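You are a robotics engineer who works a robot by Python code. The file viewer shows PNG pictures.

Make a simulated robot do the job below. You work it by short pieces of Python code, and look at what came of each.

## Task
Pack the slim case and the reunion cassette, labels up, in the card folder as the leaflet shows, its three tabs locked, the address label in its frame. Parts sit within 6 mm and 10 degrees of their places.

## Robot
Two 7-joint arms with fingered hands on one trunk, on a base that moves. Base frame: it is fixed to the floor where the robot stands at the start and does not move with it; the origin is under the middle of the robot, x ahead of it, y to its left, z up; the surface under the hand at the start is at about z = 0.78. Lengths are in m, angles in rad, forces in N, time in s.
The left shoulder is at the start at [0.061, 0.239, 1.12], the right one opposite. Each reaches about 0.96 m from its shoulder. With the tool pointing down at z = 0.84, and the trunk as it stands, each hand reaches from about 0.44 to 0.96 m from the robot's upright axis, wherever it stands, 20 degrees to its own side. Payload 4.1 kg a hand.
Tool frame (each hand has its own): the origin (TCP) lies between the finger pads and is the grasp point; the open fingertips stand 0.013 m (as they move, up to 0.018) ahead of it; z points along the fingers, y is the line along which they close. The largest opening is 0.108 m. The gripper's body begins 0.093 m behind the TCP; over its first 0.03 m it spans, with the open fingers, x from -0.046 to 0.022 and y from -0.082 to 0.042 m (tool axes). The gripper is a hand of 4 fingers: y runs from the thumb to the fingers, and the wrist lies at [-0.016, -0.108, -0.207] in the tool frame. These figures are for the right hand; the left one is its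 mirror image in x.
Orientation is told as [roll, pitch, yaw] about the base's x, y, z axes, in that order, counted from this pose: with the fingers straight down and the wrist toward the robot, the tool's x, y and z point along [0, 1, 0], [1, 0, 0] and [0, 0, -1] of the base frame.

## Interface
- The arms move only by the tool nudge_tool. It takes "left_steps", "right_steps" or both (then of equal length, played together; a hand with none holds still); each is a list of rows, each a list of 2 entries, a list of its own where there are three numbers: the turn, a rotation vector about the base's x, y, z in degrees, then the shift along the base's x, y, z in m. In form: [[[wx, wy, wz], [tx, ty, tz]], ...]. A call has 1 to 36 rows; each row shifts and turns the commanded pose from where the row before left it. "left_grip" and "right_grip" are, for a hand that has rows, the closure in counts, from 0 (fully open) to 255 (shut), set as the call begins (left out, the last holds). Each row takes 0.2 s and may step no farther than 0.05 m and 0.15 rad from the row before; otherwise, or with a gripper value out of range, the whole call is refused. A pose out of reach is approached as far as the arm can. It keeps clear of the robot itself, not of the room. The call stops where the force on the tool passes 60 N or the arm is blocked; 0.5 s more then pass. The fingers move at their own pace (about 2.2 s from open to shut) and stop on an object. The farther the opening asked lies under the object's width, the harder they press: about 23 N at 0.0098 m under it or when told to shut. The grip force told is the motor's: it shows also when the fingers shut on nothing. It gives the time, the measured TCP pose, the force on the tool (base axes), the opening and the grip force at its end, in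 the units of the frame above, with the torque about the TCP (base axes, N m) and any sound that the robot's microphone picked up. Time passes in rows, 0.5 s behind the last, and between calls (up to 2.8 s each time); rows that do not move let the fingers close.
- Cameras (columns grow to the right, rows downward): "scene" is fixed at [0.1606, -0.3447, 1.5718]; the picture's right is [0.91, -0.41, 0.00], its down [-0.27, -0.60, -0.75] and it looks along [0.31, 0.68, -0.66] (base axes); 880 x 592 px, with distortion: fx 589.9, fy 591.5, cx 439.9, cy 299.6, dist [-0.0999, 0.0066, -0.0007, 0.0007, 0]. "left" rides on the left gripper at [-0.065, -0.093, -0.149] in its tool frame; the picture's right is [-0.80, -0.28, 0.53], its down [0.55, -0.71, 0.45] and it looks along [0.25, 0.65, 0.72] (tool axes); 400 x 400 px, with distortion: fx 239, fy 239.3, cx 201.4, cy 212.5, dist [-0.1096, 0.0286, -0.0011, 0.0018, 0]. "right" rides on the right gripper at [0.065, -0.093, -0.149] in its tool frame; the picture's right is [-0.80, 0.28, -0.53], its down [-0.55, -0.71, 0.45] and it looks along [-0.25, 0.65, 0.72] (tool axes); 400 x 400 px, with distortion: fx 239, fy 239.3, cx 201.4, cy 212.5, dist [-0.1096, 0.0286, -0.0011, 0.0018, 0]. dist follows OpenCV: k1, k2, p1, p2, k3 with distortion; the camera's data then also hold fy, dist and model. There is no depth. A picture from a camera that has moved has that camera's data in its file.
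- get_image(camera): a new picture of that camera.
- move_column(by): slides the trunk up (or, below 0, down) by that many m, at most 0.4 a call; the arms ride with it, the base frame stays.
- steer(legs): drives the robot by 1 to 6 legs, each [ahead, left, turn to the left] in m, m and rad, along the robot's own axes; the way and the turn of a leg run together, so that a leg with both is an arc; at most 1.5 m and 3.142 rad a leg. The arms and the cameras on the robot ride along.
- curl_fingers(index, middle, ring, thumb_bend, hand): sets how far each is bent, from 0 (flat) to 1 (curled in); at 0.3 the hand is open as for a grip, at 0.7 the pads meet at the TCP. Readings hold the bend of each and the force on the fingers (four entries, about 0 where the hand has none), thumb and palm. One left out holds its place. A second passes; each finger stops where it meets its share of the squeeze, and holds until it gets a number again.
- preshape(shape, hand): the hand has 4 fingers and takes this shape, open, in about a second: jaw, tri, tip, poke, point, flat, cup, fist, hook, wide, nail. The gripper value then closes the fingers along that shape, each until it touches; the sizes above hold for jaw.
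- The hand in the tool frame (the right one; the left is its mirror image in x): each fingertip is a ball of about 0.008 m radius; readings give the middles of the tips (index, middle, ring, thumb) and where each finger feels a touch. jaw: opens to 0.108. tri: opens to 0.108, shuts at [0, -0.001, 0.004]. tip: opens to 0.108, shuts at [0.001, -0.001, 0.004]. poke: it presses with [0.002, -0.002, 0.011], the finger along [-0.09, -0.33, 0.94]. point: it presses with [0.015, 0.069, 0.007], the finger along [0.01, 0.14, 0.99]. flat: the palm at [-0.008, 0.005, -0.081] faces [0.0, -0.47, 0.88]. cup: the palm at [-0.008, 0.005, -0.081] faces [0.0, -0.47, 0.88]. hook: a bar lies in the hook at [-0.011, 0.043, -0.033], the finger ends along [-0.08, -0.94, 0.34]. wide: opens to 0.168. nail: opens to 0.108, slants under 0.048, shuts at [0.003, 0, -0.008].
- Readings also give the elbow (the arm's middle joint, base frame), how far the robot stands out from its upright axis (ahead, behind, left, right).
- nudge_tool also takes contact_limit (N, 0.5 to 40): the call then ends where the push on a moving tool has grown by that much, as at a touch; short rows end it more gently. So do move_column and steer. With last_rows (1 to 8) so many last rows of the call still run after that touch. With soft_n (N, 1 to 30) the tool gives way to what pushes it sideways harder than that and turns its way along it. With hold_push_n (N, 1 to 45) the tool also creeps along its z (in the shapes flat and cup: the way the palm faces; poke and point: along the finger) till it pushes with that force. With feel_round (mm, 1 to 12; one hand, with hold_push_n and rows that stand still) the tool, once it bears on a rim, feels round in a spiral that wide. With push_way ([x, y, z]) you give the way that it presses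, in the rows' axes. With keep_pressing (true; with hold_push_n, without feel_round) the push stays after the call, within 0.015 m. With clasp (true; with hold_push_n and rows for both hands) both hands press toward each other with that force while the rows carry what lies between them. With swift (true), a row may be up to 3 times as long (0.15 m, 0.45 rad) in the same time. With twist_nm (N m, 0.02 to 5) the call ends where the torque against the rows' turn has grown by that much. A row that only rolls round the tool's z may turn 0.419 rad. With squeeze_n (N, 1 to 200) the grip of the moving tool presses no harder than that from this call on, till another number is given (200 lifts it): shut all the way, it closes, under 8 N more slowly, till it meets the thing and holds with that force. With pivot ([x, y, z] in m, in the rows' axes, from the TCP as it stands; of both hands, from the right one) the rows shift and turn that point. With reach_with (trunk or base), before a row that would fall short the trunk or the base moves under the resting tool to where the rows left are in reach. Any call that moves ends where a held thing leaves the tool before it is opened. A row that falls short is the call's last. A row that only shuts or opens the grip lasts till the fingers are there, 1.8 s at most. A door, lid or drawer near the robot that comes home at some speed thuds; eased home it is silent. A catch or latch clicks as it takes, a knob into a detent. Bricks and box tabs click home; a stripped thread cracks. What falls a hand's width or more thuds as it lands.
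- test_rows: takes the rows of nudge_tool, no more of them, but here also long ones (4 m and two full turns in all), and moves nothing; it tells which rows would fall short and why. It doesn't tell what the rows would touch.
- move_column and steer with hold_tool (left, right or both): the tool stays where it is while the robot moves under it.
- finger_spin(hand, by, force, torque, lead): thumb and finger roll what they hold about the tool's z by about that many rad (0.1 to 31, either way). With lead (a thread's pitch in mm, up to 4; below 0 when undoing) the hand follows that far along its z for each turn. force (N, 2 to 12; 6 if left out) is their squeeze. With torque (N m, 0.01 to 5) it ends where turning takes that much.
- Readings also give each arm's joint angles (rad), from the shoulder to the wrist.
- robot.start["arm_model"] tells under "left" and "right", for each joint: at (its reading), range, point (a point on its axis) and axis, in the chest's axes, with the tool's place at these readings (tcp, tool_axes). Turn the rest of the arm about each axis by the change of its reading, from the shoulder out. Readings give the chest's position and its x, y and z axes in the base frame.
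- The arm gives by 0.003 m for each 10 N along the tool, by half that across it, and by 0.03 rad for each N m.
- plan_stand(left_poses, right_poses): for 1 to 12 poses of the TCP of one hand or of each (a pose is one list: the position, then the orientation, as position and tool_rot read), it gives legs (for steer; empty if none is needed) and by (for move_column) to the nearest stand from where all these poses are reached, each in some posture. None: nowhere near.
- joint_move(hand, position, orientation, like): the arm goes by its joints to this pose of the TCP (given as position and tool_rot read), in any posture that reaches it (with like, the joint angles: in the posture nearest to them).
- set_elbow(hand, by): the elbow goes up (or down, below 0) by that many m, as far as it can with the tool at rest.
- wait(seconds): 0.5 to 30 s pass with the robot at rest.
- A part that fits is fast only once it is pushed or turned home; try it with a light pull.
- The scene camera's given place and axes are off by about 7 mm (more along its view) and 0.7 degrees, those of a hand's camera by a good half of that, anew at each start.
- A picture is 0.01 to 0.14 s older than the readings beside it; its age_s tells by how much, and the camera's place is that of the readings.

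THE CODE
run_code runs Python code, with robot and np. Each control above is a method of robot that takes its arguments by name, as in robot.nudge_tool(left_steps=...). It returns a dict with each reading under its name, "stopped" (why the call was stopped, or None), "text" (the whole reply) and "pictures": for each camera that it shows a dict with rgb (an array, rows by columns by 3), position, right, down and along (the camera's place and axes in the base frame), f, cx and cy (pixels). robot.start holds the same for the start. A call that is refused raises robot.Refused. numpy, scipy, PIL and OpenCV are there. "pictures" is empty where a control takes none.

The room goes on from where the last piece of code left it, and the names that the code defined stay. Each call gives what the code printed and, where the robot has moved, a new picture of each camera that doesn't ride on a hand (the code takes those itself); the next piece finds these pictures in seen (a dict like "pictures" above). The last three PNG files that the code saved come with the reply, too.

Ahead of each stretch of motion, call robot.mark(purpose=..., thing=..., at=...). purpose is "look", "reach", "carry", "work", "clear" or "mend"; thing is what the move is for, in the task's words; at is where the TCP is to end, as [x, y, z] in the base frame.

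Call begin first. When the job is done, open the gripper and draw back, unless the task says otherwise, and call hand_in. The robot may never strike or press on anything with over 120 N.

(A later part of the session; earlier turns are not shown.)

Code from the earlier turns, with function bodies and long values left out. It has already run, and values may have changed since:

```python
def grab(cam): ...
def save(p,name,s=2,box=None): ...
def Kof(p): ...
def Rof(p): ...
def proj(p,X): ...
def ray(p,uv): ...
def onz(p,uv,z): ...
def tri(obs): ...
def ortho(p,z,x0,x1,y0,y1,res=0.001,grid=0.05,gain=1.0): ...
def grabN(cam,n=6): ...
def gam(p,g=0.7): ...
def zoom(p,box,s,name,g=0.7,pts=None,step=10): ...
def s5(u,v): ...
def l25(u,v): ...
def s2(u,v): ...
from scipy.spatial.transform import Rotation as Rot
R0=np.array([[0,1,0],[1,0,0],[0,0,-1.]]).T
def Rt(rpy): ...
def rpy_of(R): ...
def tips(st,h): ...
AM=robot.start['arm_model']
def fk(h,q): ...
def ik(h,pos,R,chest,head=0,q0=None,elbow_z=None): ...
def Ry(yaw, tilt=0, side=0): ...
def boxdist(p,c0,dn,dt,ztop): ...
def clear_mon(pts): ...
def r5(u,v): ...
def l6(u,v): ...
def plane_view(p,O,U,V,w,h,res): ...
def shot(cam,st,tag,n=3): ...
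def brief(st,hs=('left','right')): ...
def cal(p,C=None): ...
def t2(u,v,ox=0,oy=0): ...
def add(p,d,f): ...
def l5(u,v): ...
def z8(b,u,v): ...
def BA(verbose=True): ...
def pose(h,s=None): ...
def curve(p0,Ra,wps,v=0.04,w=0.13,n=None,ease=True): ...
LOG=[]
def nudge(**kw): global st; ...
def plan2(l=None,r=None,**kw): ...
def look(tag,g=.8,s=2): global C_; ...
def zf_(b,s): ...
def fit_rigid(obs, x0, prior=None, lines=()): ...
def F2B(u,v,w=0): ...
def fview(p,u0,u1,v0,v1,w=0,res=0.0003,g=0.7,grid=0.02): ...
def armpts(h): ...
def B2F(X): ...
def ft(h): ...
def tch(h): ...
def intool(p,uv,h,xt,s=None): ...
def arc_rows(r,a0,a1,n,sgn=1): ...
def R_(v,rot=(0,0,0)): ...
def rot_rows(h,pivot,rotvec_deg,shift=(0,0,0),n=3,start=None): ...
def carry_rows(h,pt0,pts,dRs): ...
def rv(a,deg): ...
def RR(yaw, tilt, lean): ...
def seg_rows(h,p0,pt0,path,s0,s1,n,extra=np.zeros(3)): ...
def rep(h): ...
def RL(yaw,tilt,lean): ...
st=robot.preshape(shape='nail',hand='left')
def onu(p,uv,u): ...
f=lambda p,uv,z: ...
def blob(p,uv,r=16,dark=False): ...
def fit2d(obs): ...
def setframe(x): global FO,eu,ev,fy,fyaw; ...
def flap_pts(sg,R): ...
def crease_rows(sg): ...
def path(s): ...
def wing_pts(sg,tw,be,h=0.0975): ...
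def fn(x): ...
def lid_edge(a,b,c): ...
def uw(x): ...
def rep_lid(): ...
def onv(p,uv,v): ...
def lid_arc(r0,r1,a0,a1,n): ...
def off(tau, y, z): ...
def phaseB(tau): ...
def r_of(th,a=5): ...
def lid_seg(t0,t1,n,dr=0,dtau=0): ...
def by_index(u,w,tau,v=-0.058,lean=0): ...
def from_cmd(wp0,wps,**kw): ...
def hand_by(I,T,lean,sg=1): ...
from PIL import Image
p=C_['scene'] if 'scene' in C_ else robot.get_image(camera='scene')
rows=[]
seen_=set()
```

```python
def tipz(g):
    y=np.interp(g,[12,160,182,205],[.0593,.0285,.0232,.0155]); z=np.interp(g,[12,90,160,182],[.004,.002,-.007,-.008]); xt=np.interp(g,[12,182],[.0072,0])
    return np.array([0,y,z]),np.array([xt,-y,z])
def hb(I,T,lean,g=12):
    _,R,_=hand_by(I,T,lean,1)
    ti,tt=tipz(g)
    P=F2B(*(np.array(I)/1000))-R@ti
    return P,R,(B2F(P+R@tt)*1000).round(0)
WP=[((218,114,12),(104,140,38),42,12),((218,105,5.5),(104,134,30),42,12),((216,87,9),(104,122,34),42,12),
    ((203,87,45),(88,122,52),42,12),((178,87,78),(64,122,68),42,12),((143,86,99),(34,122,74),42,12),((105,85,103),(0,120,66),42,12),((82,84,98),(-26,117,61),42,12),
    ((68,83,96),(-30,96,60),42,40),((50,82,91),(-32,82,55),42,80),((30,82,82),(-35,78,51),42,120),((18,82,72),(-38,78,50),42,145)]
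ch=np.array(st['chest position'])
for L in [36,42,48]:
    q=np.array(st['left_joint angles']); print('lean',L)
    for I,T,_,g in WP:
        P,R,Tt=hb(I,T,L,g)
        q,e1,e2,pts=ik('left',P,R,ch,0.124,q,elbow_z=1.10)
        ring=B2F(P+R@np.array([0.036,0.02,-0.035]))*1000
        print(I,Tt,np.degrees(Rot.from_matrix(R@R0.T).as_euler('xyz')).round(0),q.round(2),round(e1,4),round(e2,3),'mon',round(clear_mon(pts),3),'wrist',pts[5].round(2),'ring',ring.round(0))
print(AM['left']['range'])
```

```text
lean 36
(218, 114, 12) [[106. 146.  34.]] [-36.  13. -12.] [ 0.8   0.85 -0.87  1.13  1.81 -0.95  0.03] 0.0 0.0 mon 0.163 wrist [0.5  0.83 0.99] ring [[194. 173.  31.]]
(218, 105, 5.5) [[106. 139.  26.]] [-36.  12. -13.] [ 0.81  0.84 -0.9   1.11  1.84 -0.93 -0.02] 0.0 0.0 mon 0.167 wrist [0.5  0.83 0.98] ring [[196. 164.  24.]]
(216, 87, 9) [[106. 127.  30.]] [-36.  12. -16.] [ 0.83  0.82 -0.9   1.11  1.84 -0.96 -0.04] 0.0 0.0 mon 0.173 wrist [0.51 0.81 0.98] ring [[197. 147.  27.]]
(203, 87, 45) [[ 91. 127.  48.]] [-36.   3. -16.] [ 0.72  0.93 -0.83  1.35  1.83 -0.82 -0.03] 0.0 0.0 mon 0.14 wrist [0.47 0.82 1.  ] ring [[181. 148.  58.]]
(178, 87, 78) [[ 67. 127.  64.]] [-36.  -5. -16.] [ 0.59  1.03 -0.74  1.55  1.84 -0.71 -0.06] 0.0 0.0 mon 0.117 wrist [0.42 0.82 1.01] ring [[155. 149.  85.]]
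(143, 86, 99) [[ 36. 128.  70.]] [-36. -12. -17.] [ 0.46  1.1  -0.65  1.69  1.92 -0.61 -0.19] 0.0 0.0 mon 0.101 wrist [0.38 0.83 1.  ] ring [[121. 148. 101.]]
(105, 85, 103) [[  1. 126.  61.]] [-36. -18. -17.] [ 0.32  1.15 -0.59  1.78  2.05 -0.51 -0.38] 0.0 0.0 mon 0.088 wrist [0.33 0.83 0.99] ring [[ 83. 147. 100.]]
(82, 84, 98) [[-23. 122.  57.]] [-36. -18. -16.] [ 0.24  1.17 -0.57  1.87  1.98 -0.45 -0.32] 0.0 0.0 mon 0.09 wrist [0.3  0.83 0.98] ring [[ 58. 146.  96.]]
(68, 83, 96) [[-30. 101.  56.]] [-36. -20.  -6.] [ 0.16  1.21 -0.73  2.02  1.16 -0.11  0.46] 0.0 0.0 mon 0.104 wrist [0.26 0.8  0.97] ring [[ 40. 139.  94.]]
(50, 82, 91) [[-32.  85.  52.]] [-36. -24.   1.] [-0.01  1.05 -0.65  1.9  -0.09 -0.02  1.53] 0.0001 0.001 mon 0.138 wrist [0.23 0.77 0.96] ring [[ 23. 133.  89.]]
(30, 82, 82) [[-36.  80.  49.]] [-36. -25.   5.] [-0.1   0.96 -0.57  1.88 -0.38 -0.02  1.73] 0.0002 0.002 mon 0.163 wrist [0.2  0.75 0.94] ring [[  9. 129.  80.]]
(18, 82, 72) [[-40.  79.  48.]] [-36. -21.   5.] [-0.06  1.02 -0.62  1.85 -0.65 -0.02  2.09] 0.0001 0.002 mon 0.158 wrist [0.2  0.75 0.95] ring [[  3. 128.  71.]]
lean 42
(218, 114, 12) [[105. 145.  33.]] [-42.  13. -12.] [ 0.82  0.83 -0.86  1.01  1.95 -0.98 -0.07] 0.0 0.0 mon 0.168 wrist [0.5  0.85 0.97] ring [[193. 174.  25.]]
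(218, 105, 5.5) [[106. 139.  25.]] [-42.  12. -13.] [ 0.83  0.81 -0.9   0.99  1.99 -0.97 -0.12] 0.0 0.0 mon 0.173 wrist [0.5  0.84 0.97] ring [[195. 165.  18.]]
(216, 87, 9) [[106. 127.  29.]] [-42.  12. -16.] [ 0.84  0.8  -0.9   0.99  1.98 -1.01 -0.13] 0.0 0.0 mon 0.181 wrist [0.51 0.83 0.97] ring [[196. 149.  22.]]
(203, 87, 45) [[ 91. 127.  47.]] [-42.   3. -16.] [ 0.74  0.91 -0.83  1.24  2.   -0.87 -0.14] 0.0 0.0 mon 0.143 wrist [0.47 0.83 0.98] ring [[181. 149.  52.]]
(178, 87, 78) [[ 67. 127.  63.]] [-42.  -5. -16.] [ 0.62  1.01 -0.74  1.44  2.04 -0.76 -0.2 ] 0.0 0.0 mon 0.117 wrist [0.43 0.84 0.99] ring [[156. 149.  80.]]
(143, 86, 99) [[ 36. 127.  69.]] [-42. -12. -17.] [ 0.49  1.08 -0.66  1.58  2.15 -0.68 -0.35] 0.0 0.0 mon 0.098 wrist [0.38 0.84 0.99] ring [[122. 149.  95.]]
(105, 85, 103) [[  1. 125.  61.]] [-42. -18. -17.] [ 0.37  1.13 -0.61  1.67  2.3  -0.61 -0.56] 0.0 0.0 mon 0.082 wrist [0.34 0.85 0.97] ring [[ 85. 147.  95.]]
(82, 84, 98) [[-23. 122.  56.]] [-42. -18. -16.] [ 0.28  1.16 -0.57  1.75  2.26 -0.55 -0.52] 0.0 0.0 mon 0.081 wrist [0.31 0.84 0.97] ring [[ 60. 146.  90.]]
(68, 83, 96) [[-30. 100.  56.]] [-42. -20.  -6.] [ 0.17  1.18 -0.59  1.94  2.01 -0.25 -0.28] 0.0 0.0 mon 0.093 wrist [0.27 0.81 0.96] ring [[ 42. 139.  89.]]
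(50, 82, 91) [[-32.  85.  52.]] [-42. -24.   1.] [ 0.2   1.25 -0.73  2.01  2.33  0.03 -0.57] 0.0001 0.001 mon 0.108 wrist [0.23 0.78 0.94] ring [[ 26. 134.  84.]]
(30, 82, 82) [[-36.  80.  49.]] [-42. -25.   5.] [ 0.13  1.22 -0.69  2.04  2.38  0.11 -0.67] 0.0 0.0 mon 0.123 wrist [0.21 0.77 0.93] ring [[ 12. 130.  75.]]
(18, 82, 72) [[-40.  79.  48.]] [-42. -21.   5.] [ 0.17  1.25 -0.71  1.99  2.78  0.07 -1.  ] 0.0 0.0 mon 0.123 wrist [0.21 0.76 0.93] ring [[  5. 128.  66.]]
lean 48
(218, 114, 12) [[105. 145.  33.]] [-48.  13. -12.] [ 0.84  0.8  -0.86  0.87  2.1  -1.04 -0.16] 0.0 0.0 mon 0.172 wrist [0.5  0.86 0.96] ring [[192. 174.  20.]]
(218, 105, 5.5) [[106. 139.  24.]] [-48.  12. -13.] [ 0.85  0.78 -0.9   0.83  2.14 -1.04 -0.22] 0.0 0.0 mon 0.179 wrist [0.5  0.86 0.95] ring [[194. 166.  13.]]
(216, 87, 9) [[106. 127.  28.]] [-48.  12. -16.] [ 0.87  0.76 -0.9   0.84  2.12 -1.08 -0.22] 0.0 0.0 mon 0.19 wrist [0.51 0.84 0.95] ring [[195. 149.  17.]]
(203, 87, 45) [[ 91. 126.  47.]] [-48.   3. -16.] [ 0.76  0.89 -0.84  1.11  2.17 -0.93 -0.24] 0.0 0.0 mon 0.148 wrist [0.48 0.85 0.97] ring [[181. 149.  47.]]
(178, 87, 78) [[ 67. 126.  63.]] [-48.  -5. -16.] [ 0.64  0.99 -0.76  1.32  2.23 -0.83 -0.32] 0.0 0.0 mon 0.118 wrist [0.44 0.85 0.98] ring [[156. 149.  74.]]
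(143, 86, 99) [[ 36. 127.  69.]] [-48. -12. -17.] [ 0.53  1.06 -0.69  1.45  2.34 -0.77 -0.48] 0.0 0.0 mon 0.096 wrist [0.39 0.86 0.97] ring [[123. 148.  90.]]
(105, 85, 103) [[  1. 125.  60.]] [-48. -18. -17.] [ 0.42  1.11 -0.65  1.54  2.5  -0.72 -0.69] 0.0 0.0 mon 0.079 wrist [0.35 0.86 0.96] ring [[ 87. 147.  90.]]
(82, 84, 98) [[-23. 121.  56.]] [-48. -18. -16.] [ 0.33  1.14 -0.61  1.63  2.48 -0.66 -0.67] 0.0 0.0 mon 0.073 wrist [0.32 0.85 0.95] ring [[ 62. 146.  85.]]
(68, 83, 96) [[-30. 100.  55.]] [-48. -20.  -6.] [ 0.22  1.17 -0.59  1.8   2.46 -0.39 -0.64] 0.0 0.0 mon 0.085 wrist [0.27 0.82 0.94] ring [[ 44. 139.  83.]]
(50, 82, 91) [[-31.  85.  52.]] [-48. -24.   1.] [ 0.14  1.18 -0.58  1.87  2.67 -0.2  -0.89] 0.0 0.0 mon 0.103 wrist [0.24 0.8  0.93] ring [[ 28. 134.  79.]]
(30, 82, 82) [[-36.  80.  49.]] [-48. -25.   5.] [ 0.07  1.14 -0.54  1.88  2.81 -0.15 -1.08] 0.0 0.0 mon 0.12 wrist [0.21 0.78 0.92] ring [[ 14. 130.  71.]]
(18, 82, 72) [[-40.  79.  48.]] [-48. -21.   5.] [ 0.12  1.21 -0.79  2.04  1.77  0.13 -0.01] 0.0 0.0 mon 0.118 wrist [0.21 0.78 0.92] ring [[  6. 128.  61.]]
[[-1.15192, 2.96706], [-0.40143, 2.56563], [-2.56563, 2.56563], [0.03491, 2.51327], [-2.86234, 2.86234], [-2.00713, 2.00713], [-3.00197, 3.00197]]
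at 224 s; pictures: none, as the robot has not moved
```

```python
def chk(WP,ez_=1.10,q=None):
    q=np.array(st['left_joint angles']) if q is None else q
    for I,T,L,g in WP:
        P,R,Tt=hb(I,T,L,g)
        q,e1,e2,pts=ik('left',P,R,np.array(st['chest position']),0.124,q,elbow_z=ez_)
        print(I,Tt,np.degrees(Rot.from_matrix(R@R0.T).as_euler('xyz')).round(0),q.round(2),round(e1,4),round(e2,3),'mon',round(clear_mon(pts),3),'elb',pts[3].round(2))
    return q
WP=[((216,87,9),(104,122,34),42,12),((178,87,72),(64,122,68),42,12),((145,86,90),(34,122,74),42,12),((112,85,93),(0,120,66),42,12),((92,83,90),(-18,117,61),42,12),
    ((78,80,88),(-32,98,60),43,12),((60,74,83),(-42,85,57),44,45),((45,70,76),(-44,80,54),45,80),((30,68,68),(-44,80,52),45,115)]
for e in [1.10,1.06,1.16]:
    print(e); chk(WP,e)
print([ (round(s['t']),np.round(s['left_elbow'],2).tolist(),np.round(s['left_position'],2).tolist(),np.degrees(s['left_tool_rot']).round().tolist(),s['left_joint angles'][5]) for kw,s in LOG[-40:] if 'left_steps' in kw][::2])
```

```text
1.1
(216, 87, 9) [[106. 127.  29.]] [-42.  12. -16.] [ 0.84  0.8  -0.9   0.99  1.98 -1.01 -0.13] 0.0 0.0 mon 0.181 elb [0.2 0.8 1.1]
(178, 87, 72) [[ 66. 127.  63.]] [-42.  -2. -16.] [ 0.63  1.   -0.75  1.43  2.   -0.79 -0.14] 0.0 0.0 mon 0.119 elb [0.11 0.86 1.1 ]
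(145, 86, 90) [[ 36. 127.  69.]] [-42.  -8. -17.] [ 0.51  1.07 -0.68  1.57  2.06 -0.72 -0.23] 0.0 0.0 mon 0.102 elb [0.07 0.88 1.1 ]
(112, 85, 93) [[  4. 124.  62.]] [-42. -13. -16.] [ 0.39  1.12 -0.63  1.68  2.14 -0.61 -0.35] 0.0 0.0 mon 0.089 elb [0.03 0.89 1.1 ]
(92, 83, 90) [[-15. 122.  56.]] [-42. -14. -16.] [ 0.33  1.14 -0.61  1.74  2.16 -0.58 -0.39] 0.0 0.0 mon 0.083 elb [0.01 0.89 1.1 ]
(78, 80, 88) [[-33. 104.  54.]] [-43. -14.  -8.] [ 0.23  1.18 -0.61  1.9   1.93 -0.36 -0.12] 0.0 0.0 mon 0.093 elb [-0.02  0.9   1.1 ]
(60, 74, 83) [[-40.  89.  53.]] [-44. -14.  -5.] [ 0.19  1.19 -0.66  1.98  1.76 -0.24  0.05] 0.0 0.0 mon 0.099 elb [-0.03  0.9   1.1 ]
(45, 70, 76) [[-41.  83.  51.]] [-45. -14.  -5.] [ 0.18  1.19 -0.67  1.98  1.83 -0.24 -0.01] 0.0 0.0 mon 0.1 elb [-0.03  0.9   1.1 ]
(30, 68, 68) [[-42.  82.  50.]] [-45. -12.  -8.] [ 0.2   1.19 -0.67  1.95  1.93 -0.31 -0.1 ] 0.0 0.0 mon 0.099 elb [-0.03  0.9   1.1 ]
1.06
(216, 87, 9) [[106. 127.  29.]] [-42.  12. -16.] [ 0.74  0.7  -0.58  1.    1.7  -1.15 -0.07] 0.0 0.0 mon 0.176 elb [0.18 0.78 1.06]
(178, 87, 72) [[ 66. 127.  63.]] [-42.  -2. -16.] [ 0.53  0.9  -0.53  1.44  1.81 -0.92 -0.07] 0.0 0.0 mon 0.11 elb [0.1  0.84 1.06]
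(145, 86, 90) [[ 36. 127.  69.]] [-42.  -8. -17.] [ 0.42  0.97 -0.48  1.58  1.88 -0.84 -0.15] 0.0 0.0 mon 0.095 elb [0.06 0.86 1.06]
(112, 85, 93) [[  4. 124.  62.]] [-42. -13. -16.] [ 0.3   1.02 -0.44  1.7   1.95 -0.73 -0.24] 0.0 0.0 mon 0.086 elb [0.02 0.87 1.06]
(92, 83, 90) [[-15. 122.  56.]] [-42. -14. -16.] [ 0.24  1.04 -0.43  1.75  1.96 -0.69 -0.27] 0.0 0.0 mon 0.083 elb [-0.    0.88  1.06]
(78, 80, 88) [[-33. 104.  54.]] [-43. -14.  -8.] [ 0.13  1.07 -0.45  1.91  1.76 -0.49 -0.03] 0.0 0.0 mon 0.097 elb [-0.04  0.88  1.06]
(60, 74, 83) [[-40.  89.  53.]] [-44. -14.  -5.] [ 0.08  1.08 -0.48  1.97  1.63 -0.38  0.11] 0.0 0.0 mon 0.106 elb [-0.05  0.88  1.06]
(45, 70, 76) [[-41.  83.  51.]] [-45. -14.  -5.] [ 0.08  1.08 -0.49  1.98  1.67 -0.38  0.07] 0.0 0.0 mon 0.107 elb [-0.06  0.88  1.06]
(30, 68, 68) [[-42.  82.  50.]] [-45. -12.  -8.] [ 0.09  1.08 -0.49  1.95  1.74 -0.44 -0.  ] 0.0 0.0 mon 0.106 elb [-0.05  0.88  1.06]
1.16
(216, 87, 9) [[106. 127.  29.]] [-42.  12. -16.] [ 1.05  0.84 -1.39  0.91  2.48 -0.87 -0.33] 0.0 0.0 mon 0.206 elb [0.23 0.79 1.15]
(178, 87, 72) [[ 66. 127.  63.]] [-42.  -2. -16.] [ 0.84  1.09 -1.11  1.39  2.36 -0.65 -0.33] 0.0 0.0 mon 0.149 elb [0.14 0.87 1.16]
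(145, 86, 90) [[ 36. 127.  69.]] [-42.  -8. -17.] [ 0.72  1.17 -1.02  1.53  2.41 -0.58 -0.45] 0.0 0.0 mon 0.129 elb [0.1  0.89 1.16]
(112, 85, 93) [[  4. 124.  62.]] [-42. -13. -16.] [ 0.62  1.23 -0.97  1.63  2.54 -0.5  -0.63] 0.0 0.0 mon 0.111 elb [0.06 0.9  1.16]
(92, 83, 90) [[-15. 122.  56.]] [-42. -14. -16.] [ 0.56  1.26 -0.95  1.68  2.59 -0.47 -0.7 ] 0.0 0.0 mon 0.103 elb [0.05 0.91 1.16]
(78, 80, 88) [[-33. 104.  54.]] [-43. -14.  -8.] [ 0.46  1.3  -0.91  1.85  2.47 -0.25 -0.54] 0.0 0.0 mon 0.1 elb [0.02 0.91 1.16]
(60, 74, 83) [[-40.  89.  53.]] [-44. -14.  -5.] [ 0.41  1.31 -0.91  1.92  2.42 -0.15 -0.48] 0.0 0.0 mon 0.102 elb [0.01 0.91 1.15]
(45, 70, 76) [[-41.  83.  51.]] [-45. -14.  -5.] [ 0.42  1.3  -0.93  1.9   2.58 -0.17 -0.63] 0.0 0.0 mon 0.101 elb [0.01 0.91 1.15]
(30, 68, 68) [[-42.  82.  50.]] [-45. -12.  -8.] [ 0.45  1.3  -0.97  1.88  2.58 -0.22 -0.63] 0.0 0.0 mon 0.101 elb [0.02 0.91 1.15]
[(142, [0.07, 0.83, 1.02], [0.41, 0.55, 0.8], [-2.0, -4.0, 0.0], -1.173), (145, [0.03, 0.9, 1.11], [0.41, 0.69, 0.85], [-0.0, -2.0, 5.0], -1.011), (150, [0.01, 0.89, 1.1], [0.41, 0.74, 0.78], [-0.0, -1.0, 7.0], -0.824), (155, [0.07, 0.89, 1.13], [0.41, 0.73, 0.79], [-10.0, 20.0, 6.0], -0.904), (160, [0.03, 0.91, 1.13], [0.41, 0.71, 0.8], [-26.0, 3.0, -8.0], -0.471), (168, [0.0, 0.89, 1.09], [0.41, 0.66, 0.79], [-38.0, -0.0, 1.0], -0.321), (171, [-0.03, 0.9, 1.09], [0.39, 0.66, 0.8], [-38.0, -0.0, 1.0], -0.34), (177, [-0.04, 0.89, 1.06], [0.38, 0.62, 0.82], [-38.0, 1.0, 3.0], -0.483), (187, [0.26, 0.68, 1.07], [0.64, 0.53, 0.79], [0.0, 10.0, 2.0], -1.044), (190, [0.26, 0.68, 1.07], [0.64, 0.52, 0.79], [0.0, 10.0, 1.0], -1.051), (195, [0.25, 0.73, 1.1], [0.6, 0.53, 0.89], [0.0, 10.0, 2.0], -1.312), (200, [0.28, 0.64, 1.08], [0.64, 0.5, 0.79], [-0.0, 18.0, 1.0], -1.138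), (204, [0.18, 0.7, 0.99], [0.64, 0.5, 0.79], [-0.0, -20.0, 1.0], -0.803), (207, [0.28, 0.64, 1.08], [0.64, 0.5, 0.79], [0.0, 17.0, 1.0], -1.133), (211, [0.28, 0.69, 1.12], [0.61, 0.5, 0.89], [0.0, 20.0, 2.0], -1.389), (218, [0.23, 0.7, 1.04], [0.63, 0.5, 0.78], [-0.0, 1.0, 1.0], -0.998), (222, [0.22, 0.76, 1.08], [0.6, 0.53, 0.9], [-6.0, 3.0, 0.0], -1.143)]
at 224 s; pictures: none, as the robot has not moved
```

```python
w1=hb((212,117,28),(100,146,52),40)[:2]; w2=hb((218,107,7),(104,136,30),42)[:2]
robot.mark(purpose='reach',thing='lid of the card folder',at=w2[0].tolist())
nudge(**plan2(l=[w1,w2],v=0.016,w=0.06)); rep('left'); print(st['left_elbow'],st['left_joint angles'])
look('b')
edge=[F2B(u/1000,0.098,(-2+(u-102)*0.15)/1000) for u in [102,150,200,235]]
for c in ['left','right']:
    p=C_[c]; print(c,[np.round(proj(cal(p),X),0) for X in edge], np.round(proj(cal(p),tips(st,'left')[0]),0))
```

```text
225.8 None [-41.9  11.2 -12.9] F [-0.9 -0.5  0.5] ff [0.3, 0.0, 0.0, 0.1, 0.0, 0.1] 
   tips [216.4, 106.4, 5.5] [106.1, 140.4, 24.2] touch [[222.8, 105.5, -2.2], None, None, None]
[0.1778, 0.7973, 1.0693] [0.737, 0.771, -0.675, 1.045, 1.789, -1.051, -0.054]
left [array([[260., 323.]]), array([[230., 266.]]), array([[203., 213.]]), array([[185., 179.]])] [[184. 206.]]
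right [array([[118., 191.]]), array([[131., 168.]]), array([[142., 147.]]), array([[149., 134.]])] [[144. 146.]]
at 226 s; pictures: scene, hands.png
```

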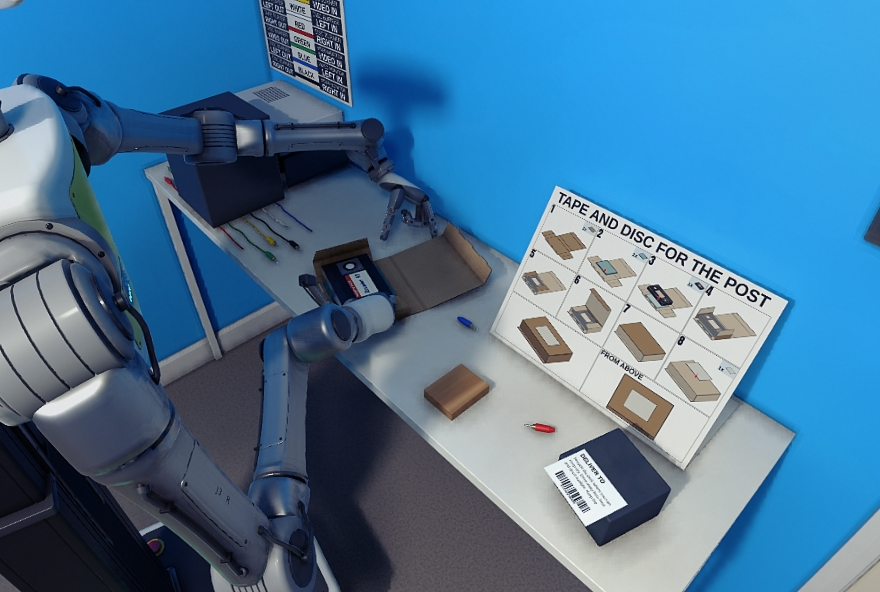

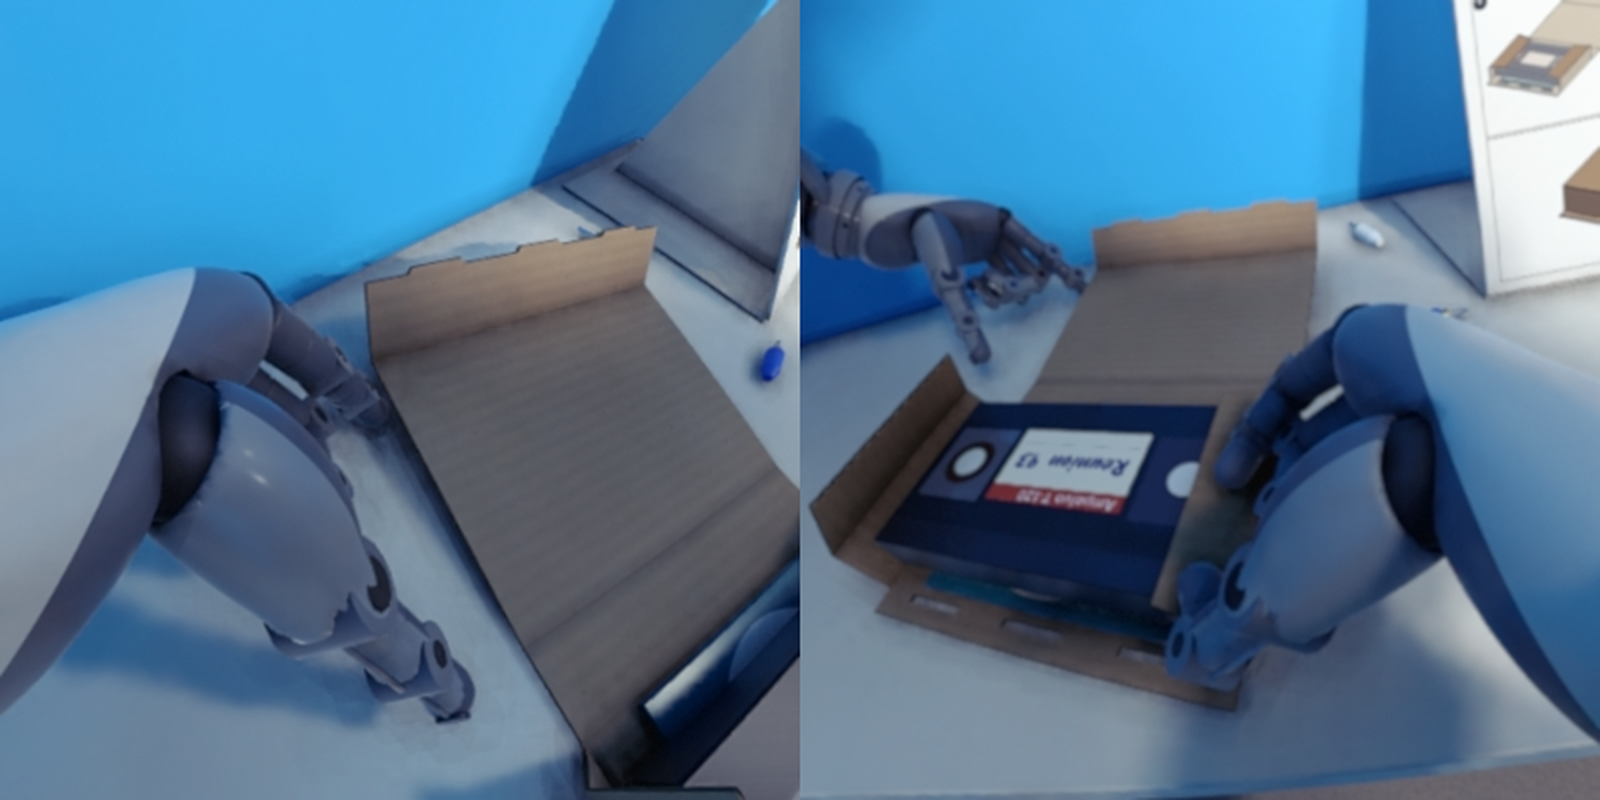

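```python
wps=[hb((217,97,7),(104,129,31),43)[:2],hb((215,86,10),(103,121,35),43)[:2],hb((211,85,24),(98,121,42),43)[:2]]
robot.mark(purpose='work',thing='lid of the card folder',at=wps[-1][0].tolist())
nudge(**plan2(l=wps,v=0.005,w=0.04),contact_limit=6); rep('left'); rep('right')
look('b')
```

```text
227.4 stopped in row 5 (left hand): the force on the tool changed by as much as was asked; the commanded pose now lies on the row's line, as far along as the tool got [-43.   11.7 -14.7] F [1.6 2.6 0. ] ff [2.4, 0.1, 0.0, 0.1, 0.1, 0.1] 
   tips [214.3, 94.8, 9.6] [106.7, 132.7, 28.7] touch [[214.3, 96.9, 25.3], None, None, None]
227.4 stopped in row 5 (left hand): the force on the tool changed by as much as was asked; the commanded pose now lies on the row's line, as far along as the tool got [47.2  0.7  0.2] F [-2.9 -2.2 22.4] ff [12.6, 0.0, 0.1, 0.1, 9.5, 0.0] 
   tips [1.1, -86.9, 41.2] [-50.6, -88.5, 41.5] touch [[-2.5, -84.8, 31.8], None, None, [-47.0, -85.7, 32.4]]
at 227 s; pictures: scene, hands.png
```

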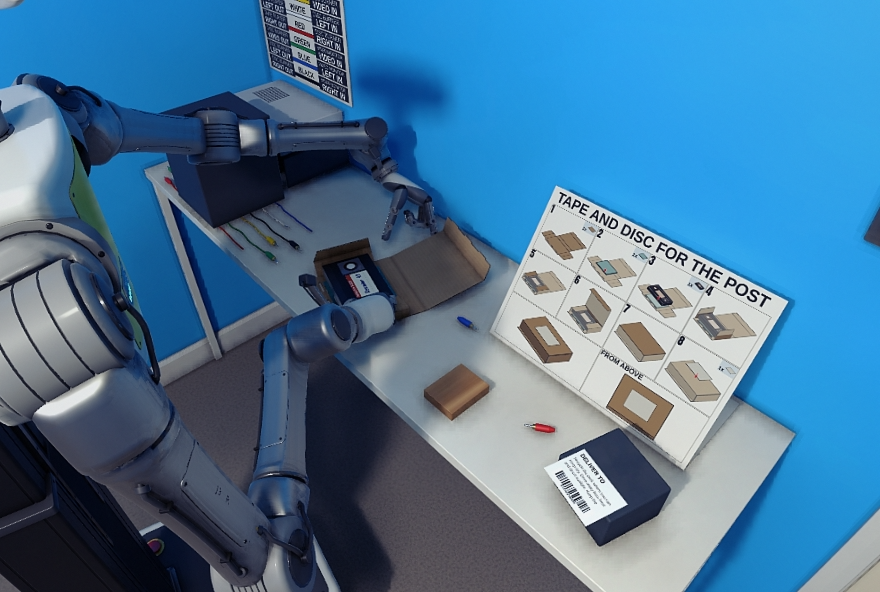

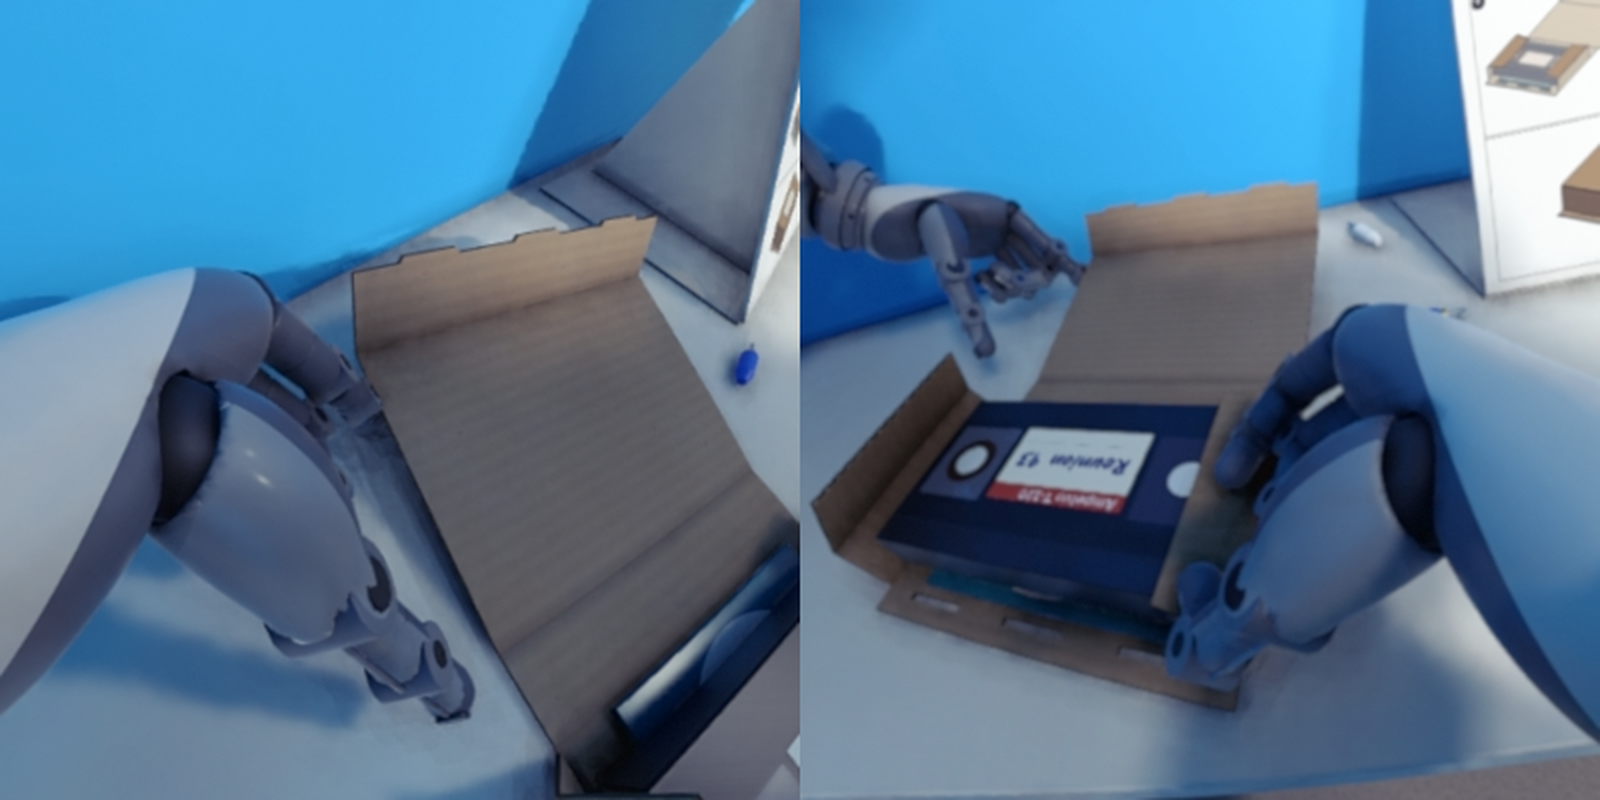

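```python
wps=[hb((208,95,30),(96,129,42),44)[:2],hb((195,95,54),(82,128,54),44)[:2],hb((178,94.5,72),(64,126,66),44)[:2]]
nudge(**plan2(l=wps,v=0.008,w=0.04),contact_limit=7); rep('left'); rep('right')
look('b')
```

```text
230.6 None [-43.8  -2.9 -14.3] F [1.5 1.8 0.2] ff [2.2, 0.0, 0.0, 0.1, 0.0, 0.1] 
   tips [179.3, 93.2, 74.0] [64.5, 130.6, 62.7] touch [[172.5, 97.7, 85.1], None, None, None]
230.6 None [47.2  0.7  0.3] F [-2.7 -2.9 23.6] ff [12.6, 0.0, 0.0, 0.1, 10.1, 0.1] 
   tips [0.7, -86.9, 41.3] [-50.8, -88.6, 41.6] touch [[-2.4, -85.0, 32.4], None, None, [-46.3, -85.0, 31.4]]
at 231 s; pictures: scene, hands.png
```

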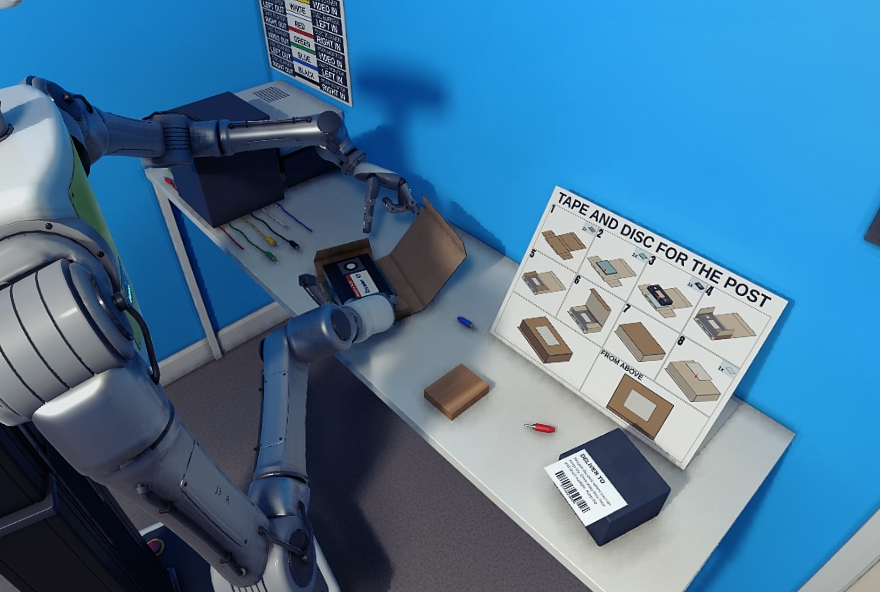

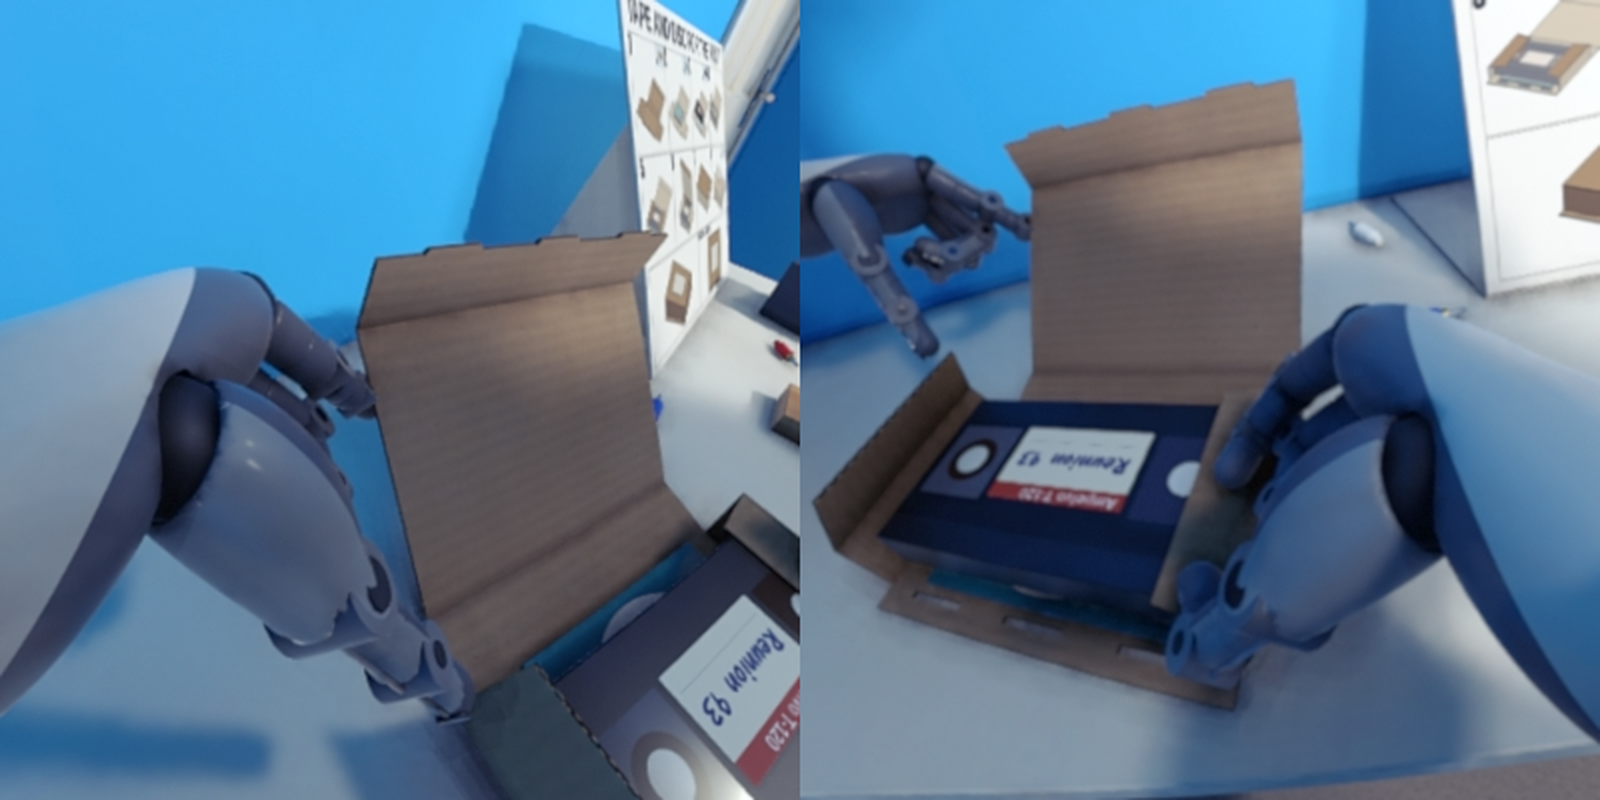

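```python
wps=[hb((150,91.5,90),(36,121,74),44)[:2],hb((120,90.5,95),(8,121,68),44)[:2],hb((98,89.5,93),(-12,118,62),44)[:2]]
robot.mark(purpose='work',thing='lid of the card folder',at=wps[-1][0].tolist())
nudge(**plan2(l=wps,v=0.008,w=0.04),contact_limit=7); rep('left'); rep('right'); print(st['left_elbow'],st['left_joint angles'],clear_mon(armpts('left')))
look('b')
```

```text
234.4 None [-44.5 -15.4 -12.7] F [0.9 2.6 0.9] ff [2.8, 0.0, 0.1, 0.0, 0.0, 0.1] 
   tips [101.1, 89.9, 95.1] [-9.1, 122.9, 58.5] touch [[88.5, 96.2, 105.7], None, None, None]
234.4 None [47.2  0.7  0.2] F [-1.9 -2.5 21.7] ff [12.3, 0.0, 0.0, 0.0, 9.4, 0.0] 
   tips [0.9, -87.4, 41.0] [-50.6, -88.4, 41.4] touch [[-3.6, -84.1, 32.8], None, None, [-46.0, -85.6, 32.1]]
[-0.0147, 0.8719, 1.0404] [0.192, 0.993, -0.351, 1.756, 1.929, -0.696, -0.243] 0.08366215662480363
at 234 s; pictures: scene, hands.png
```

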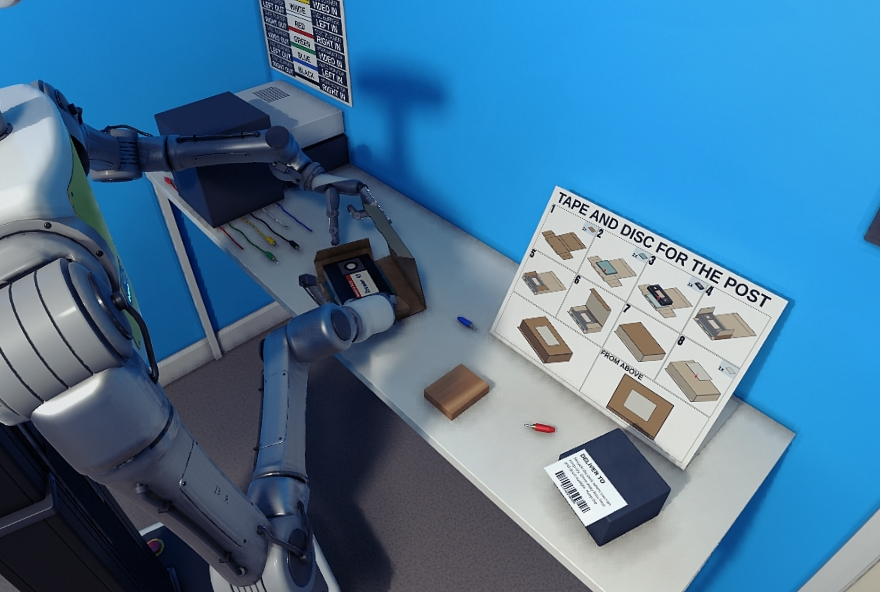

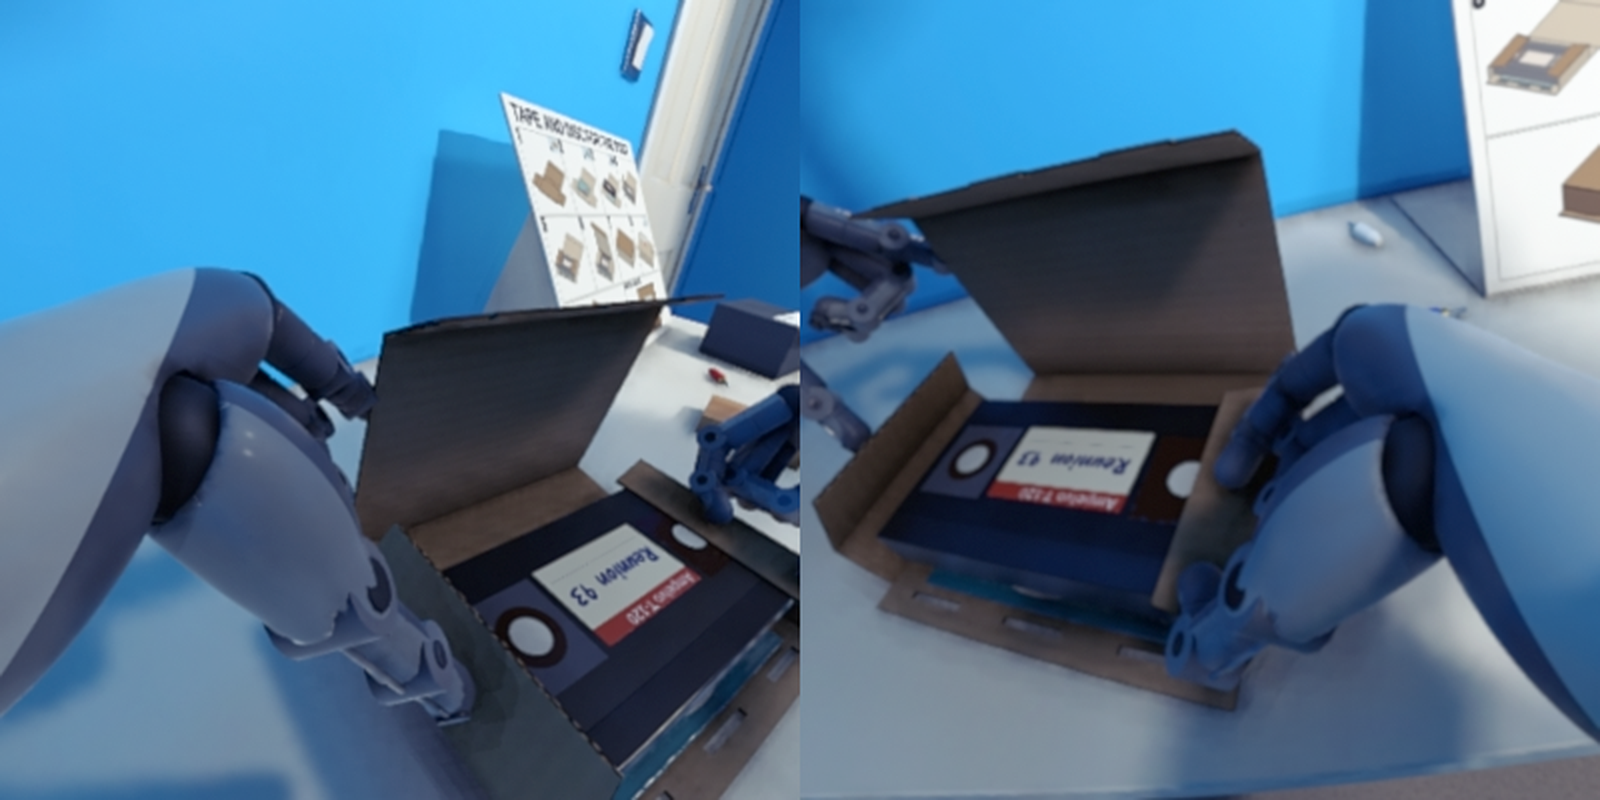

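```python
pr=cal(C_['right']); pl=cal(C_['left'])
def show(p,uvs,v): return [np.round(np.array(onv(p,uv,v))*(1000 if np.abs(onv(p,uv,v)).max()<2 else 1),1).tolist() for uv in uvs]
print('R left edge',show(pr,[((1035-800)/2,373/2),((905-800)/2,219/2),((860-800)/2,214/2)],0.098))
print('R right edge',show(pr,[((1262-800)/2,153/2),((1235-800)/2,130/2)],-0.098))
print('L right edge',show(pl,[(580/2,467/2),(663/2,303/2),(722/2,296/2),(608/2,495/2)],-0.098))
print('L left edge',show(pl,[(356/2,527/2),(384/2,333/2)],0.098))
zoom(C_['scene']['rgb'],(290,160,450,340),6,'z.png')
```

```text
R left edge [[[104.3, 98.0, 2.0]], [[78.1, 98.0, 134.3]], [[55.7, 98.0, 147.5]]]
R right edge [[[80.5, -98.0, 132.4]], [[46.7, -98.0, 150.0]]]
L right edge [[[99.2, -98.0, 3.6]], [[81.0, -98.0, 135.4]], [[49.6, -98.0, 149.1]], [[70.6, -98.0, -3.0]]]
L left edge [[[92.3, 98.0, 29.8]], [[81.2, 98.0, 134.9]]]
at 234 s; pictures: z.png
```

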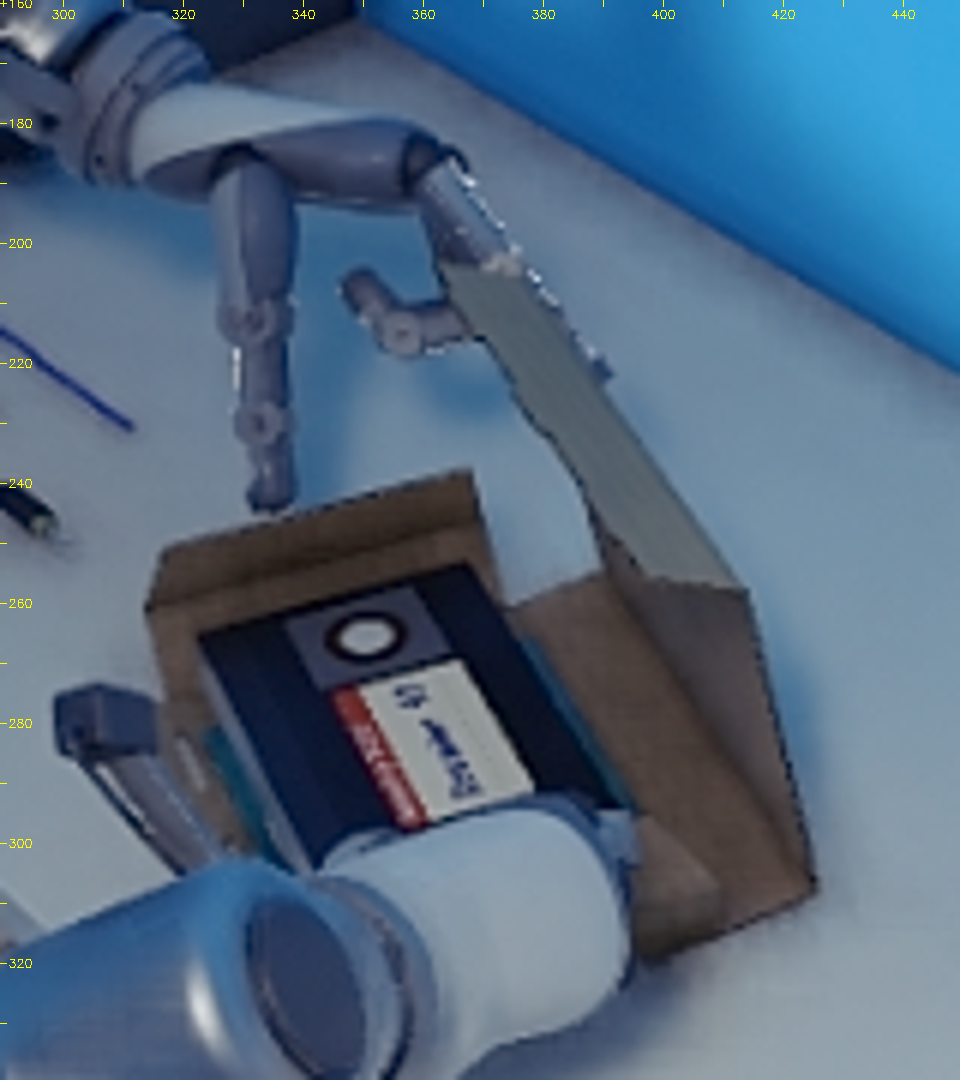

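```python
WP=[((101,90,95),(-9,118,62),44,12),((112,88,58),(-2,120,62),43,12),((114.5,85,17),(6,120,62),42,12),
    ((107,84,30),(-8,116,62),42,12),((97,82,42),(-20,100,60),42,12),((80,80,50),(-38,82,55),42,12),((66,78,54),(-45,78,53),42,25)]
chk(WP,1.05)
for I,T,L,g in WP:
    P,R,_=hb(I,T,L,g); print((B2F(P+R@np.array([0.036,0.02,-0.035]))*1000).round(0),(B2F(P+R@np.array([0.009,-0.004,-0.05]))*1000).round(0))
```

```text
(101, 90, 95) [[ -7. 123.  57.]] [-44. -16. -13.] [ 0.22  1.01 -0.39  1.73  1.99 -0.67 -0.29] 0.0 0.0 mon 0.081 elb [-0.01  0.87  1.05]
(112, 88, 58) [[ -1. 125.  57.]] [-43.   2. -14.] [ 0.36  0.97 -0.47  1.66  1.72 -0.9   0.09] 0.0 0.0 mon 0.091 elb [0.04 0.86 1.05]
(114.5, 85, 17) [[  9. 125.  56.]] [-42.  22. -17.] [ 0.54  0.87 -0.56  1.48  1.61 -1.22  0.27] 0.0 0.0 mon 0.115 elb [0.1  0.84 1.05]
(107, 84, 30) [[ -3. 120.  56.]] [-42.  15. -14.] [ 0.44  0.93 -0.53  1.61  1.62 -1.07  0.28] 0.0 0.0 mon 0.105 elb [0.07 0.85 1.05]
(97, 82, 42) [[-19. 105.  55.]] [-42.   9.  -7.] [ 0.31  0.99 -0.52  1.79  1.51 -0.85  0.41] 0.0 0.0 mon 0.099 elb [0.02 0.87 1.05]
(80, 80, 50) [[-39.  87.  50.]] [-42.   2.   0.] [ 0.17  1.04 -0.54  1.96  1.25 -0.61  0.65] 0.0 0.0 mon 0.108 elb [-0.02  0.88  1.05]
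(66, 78, 54) [[-47.  83.  49.]] [-42.  -1.   1.] [ 0.12  1.05 -0.55  2.01  1.15 -0.53  0.7 ] 0.0 0.0 mon 0.116 elb [-0.04  0.88  1.05]
[[ 77. 151.  87.]] [[ 44. 150. 109.]]
[[ 89. 150.  63.]] [[ 64. 147.  93.]]
[[ 98. 146.  36.]] [[ 84. 140.  72.]]
[[ 86. 145.  45.]] [[ 68. 139.  79.]]
[[ 67. 140.  53.]] [[ 47. 133.  85.]]
[[ 42. 134.  57.]] [[ 19. 124.  87.]]
[[ 29. 131.  58.]] [[  5. 121.  87.]]
at 234 s; pictures: none, as the robot has not moved
```

```python
wps=[hb((112,88.5,60),(-2,121,62),43)[:2],hb((115,85,18),(6,121,62),42)[:2]]
robot.mark(purpose='work',thing='back wall of the card folder',at=wps[-1][0].tolist())
nudge(**plan2(l=wps,v=0.012,w=0.07),contact_limit=7); rep('left'); rep('right'); print(st['left_elbow'],st['left_joint angles'],clear_mon(armpts('left')))
look('b')
```

```text
237.0 None [-42.1  21.2 -17.5] F [ 1.2 -0.1  0.5] ff [1.7, 0.1, 0.0, 0.0, 0.0, 0.0] 
   tips [118.0, 84.3, 14.3] [10.6, 125.5, 54.3] touch [[111.3, 95.6, 34.3], None, None, None]
237.0 None [47.2  0.7  0.3] F [-1.4 -3.3 21.1] ff [12.9, 0.0, 0.0, 0.0, 8.5, 0.1] 
   tips [1.0, -87.3, 41.1] [-50.5, -88.3, 41.3] touch [[-2.4, -84.5, 31.7], None, None, [-46.0, -85.8, 32.0]]
[0.1125, 0.8536, 1.0863] [0.616, 0.962, -0.744, 1.485, 1.744, -1.089, 0.243] 0.12053142409311643
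at 237 s; pictures: scene, hands.png
```

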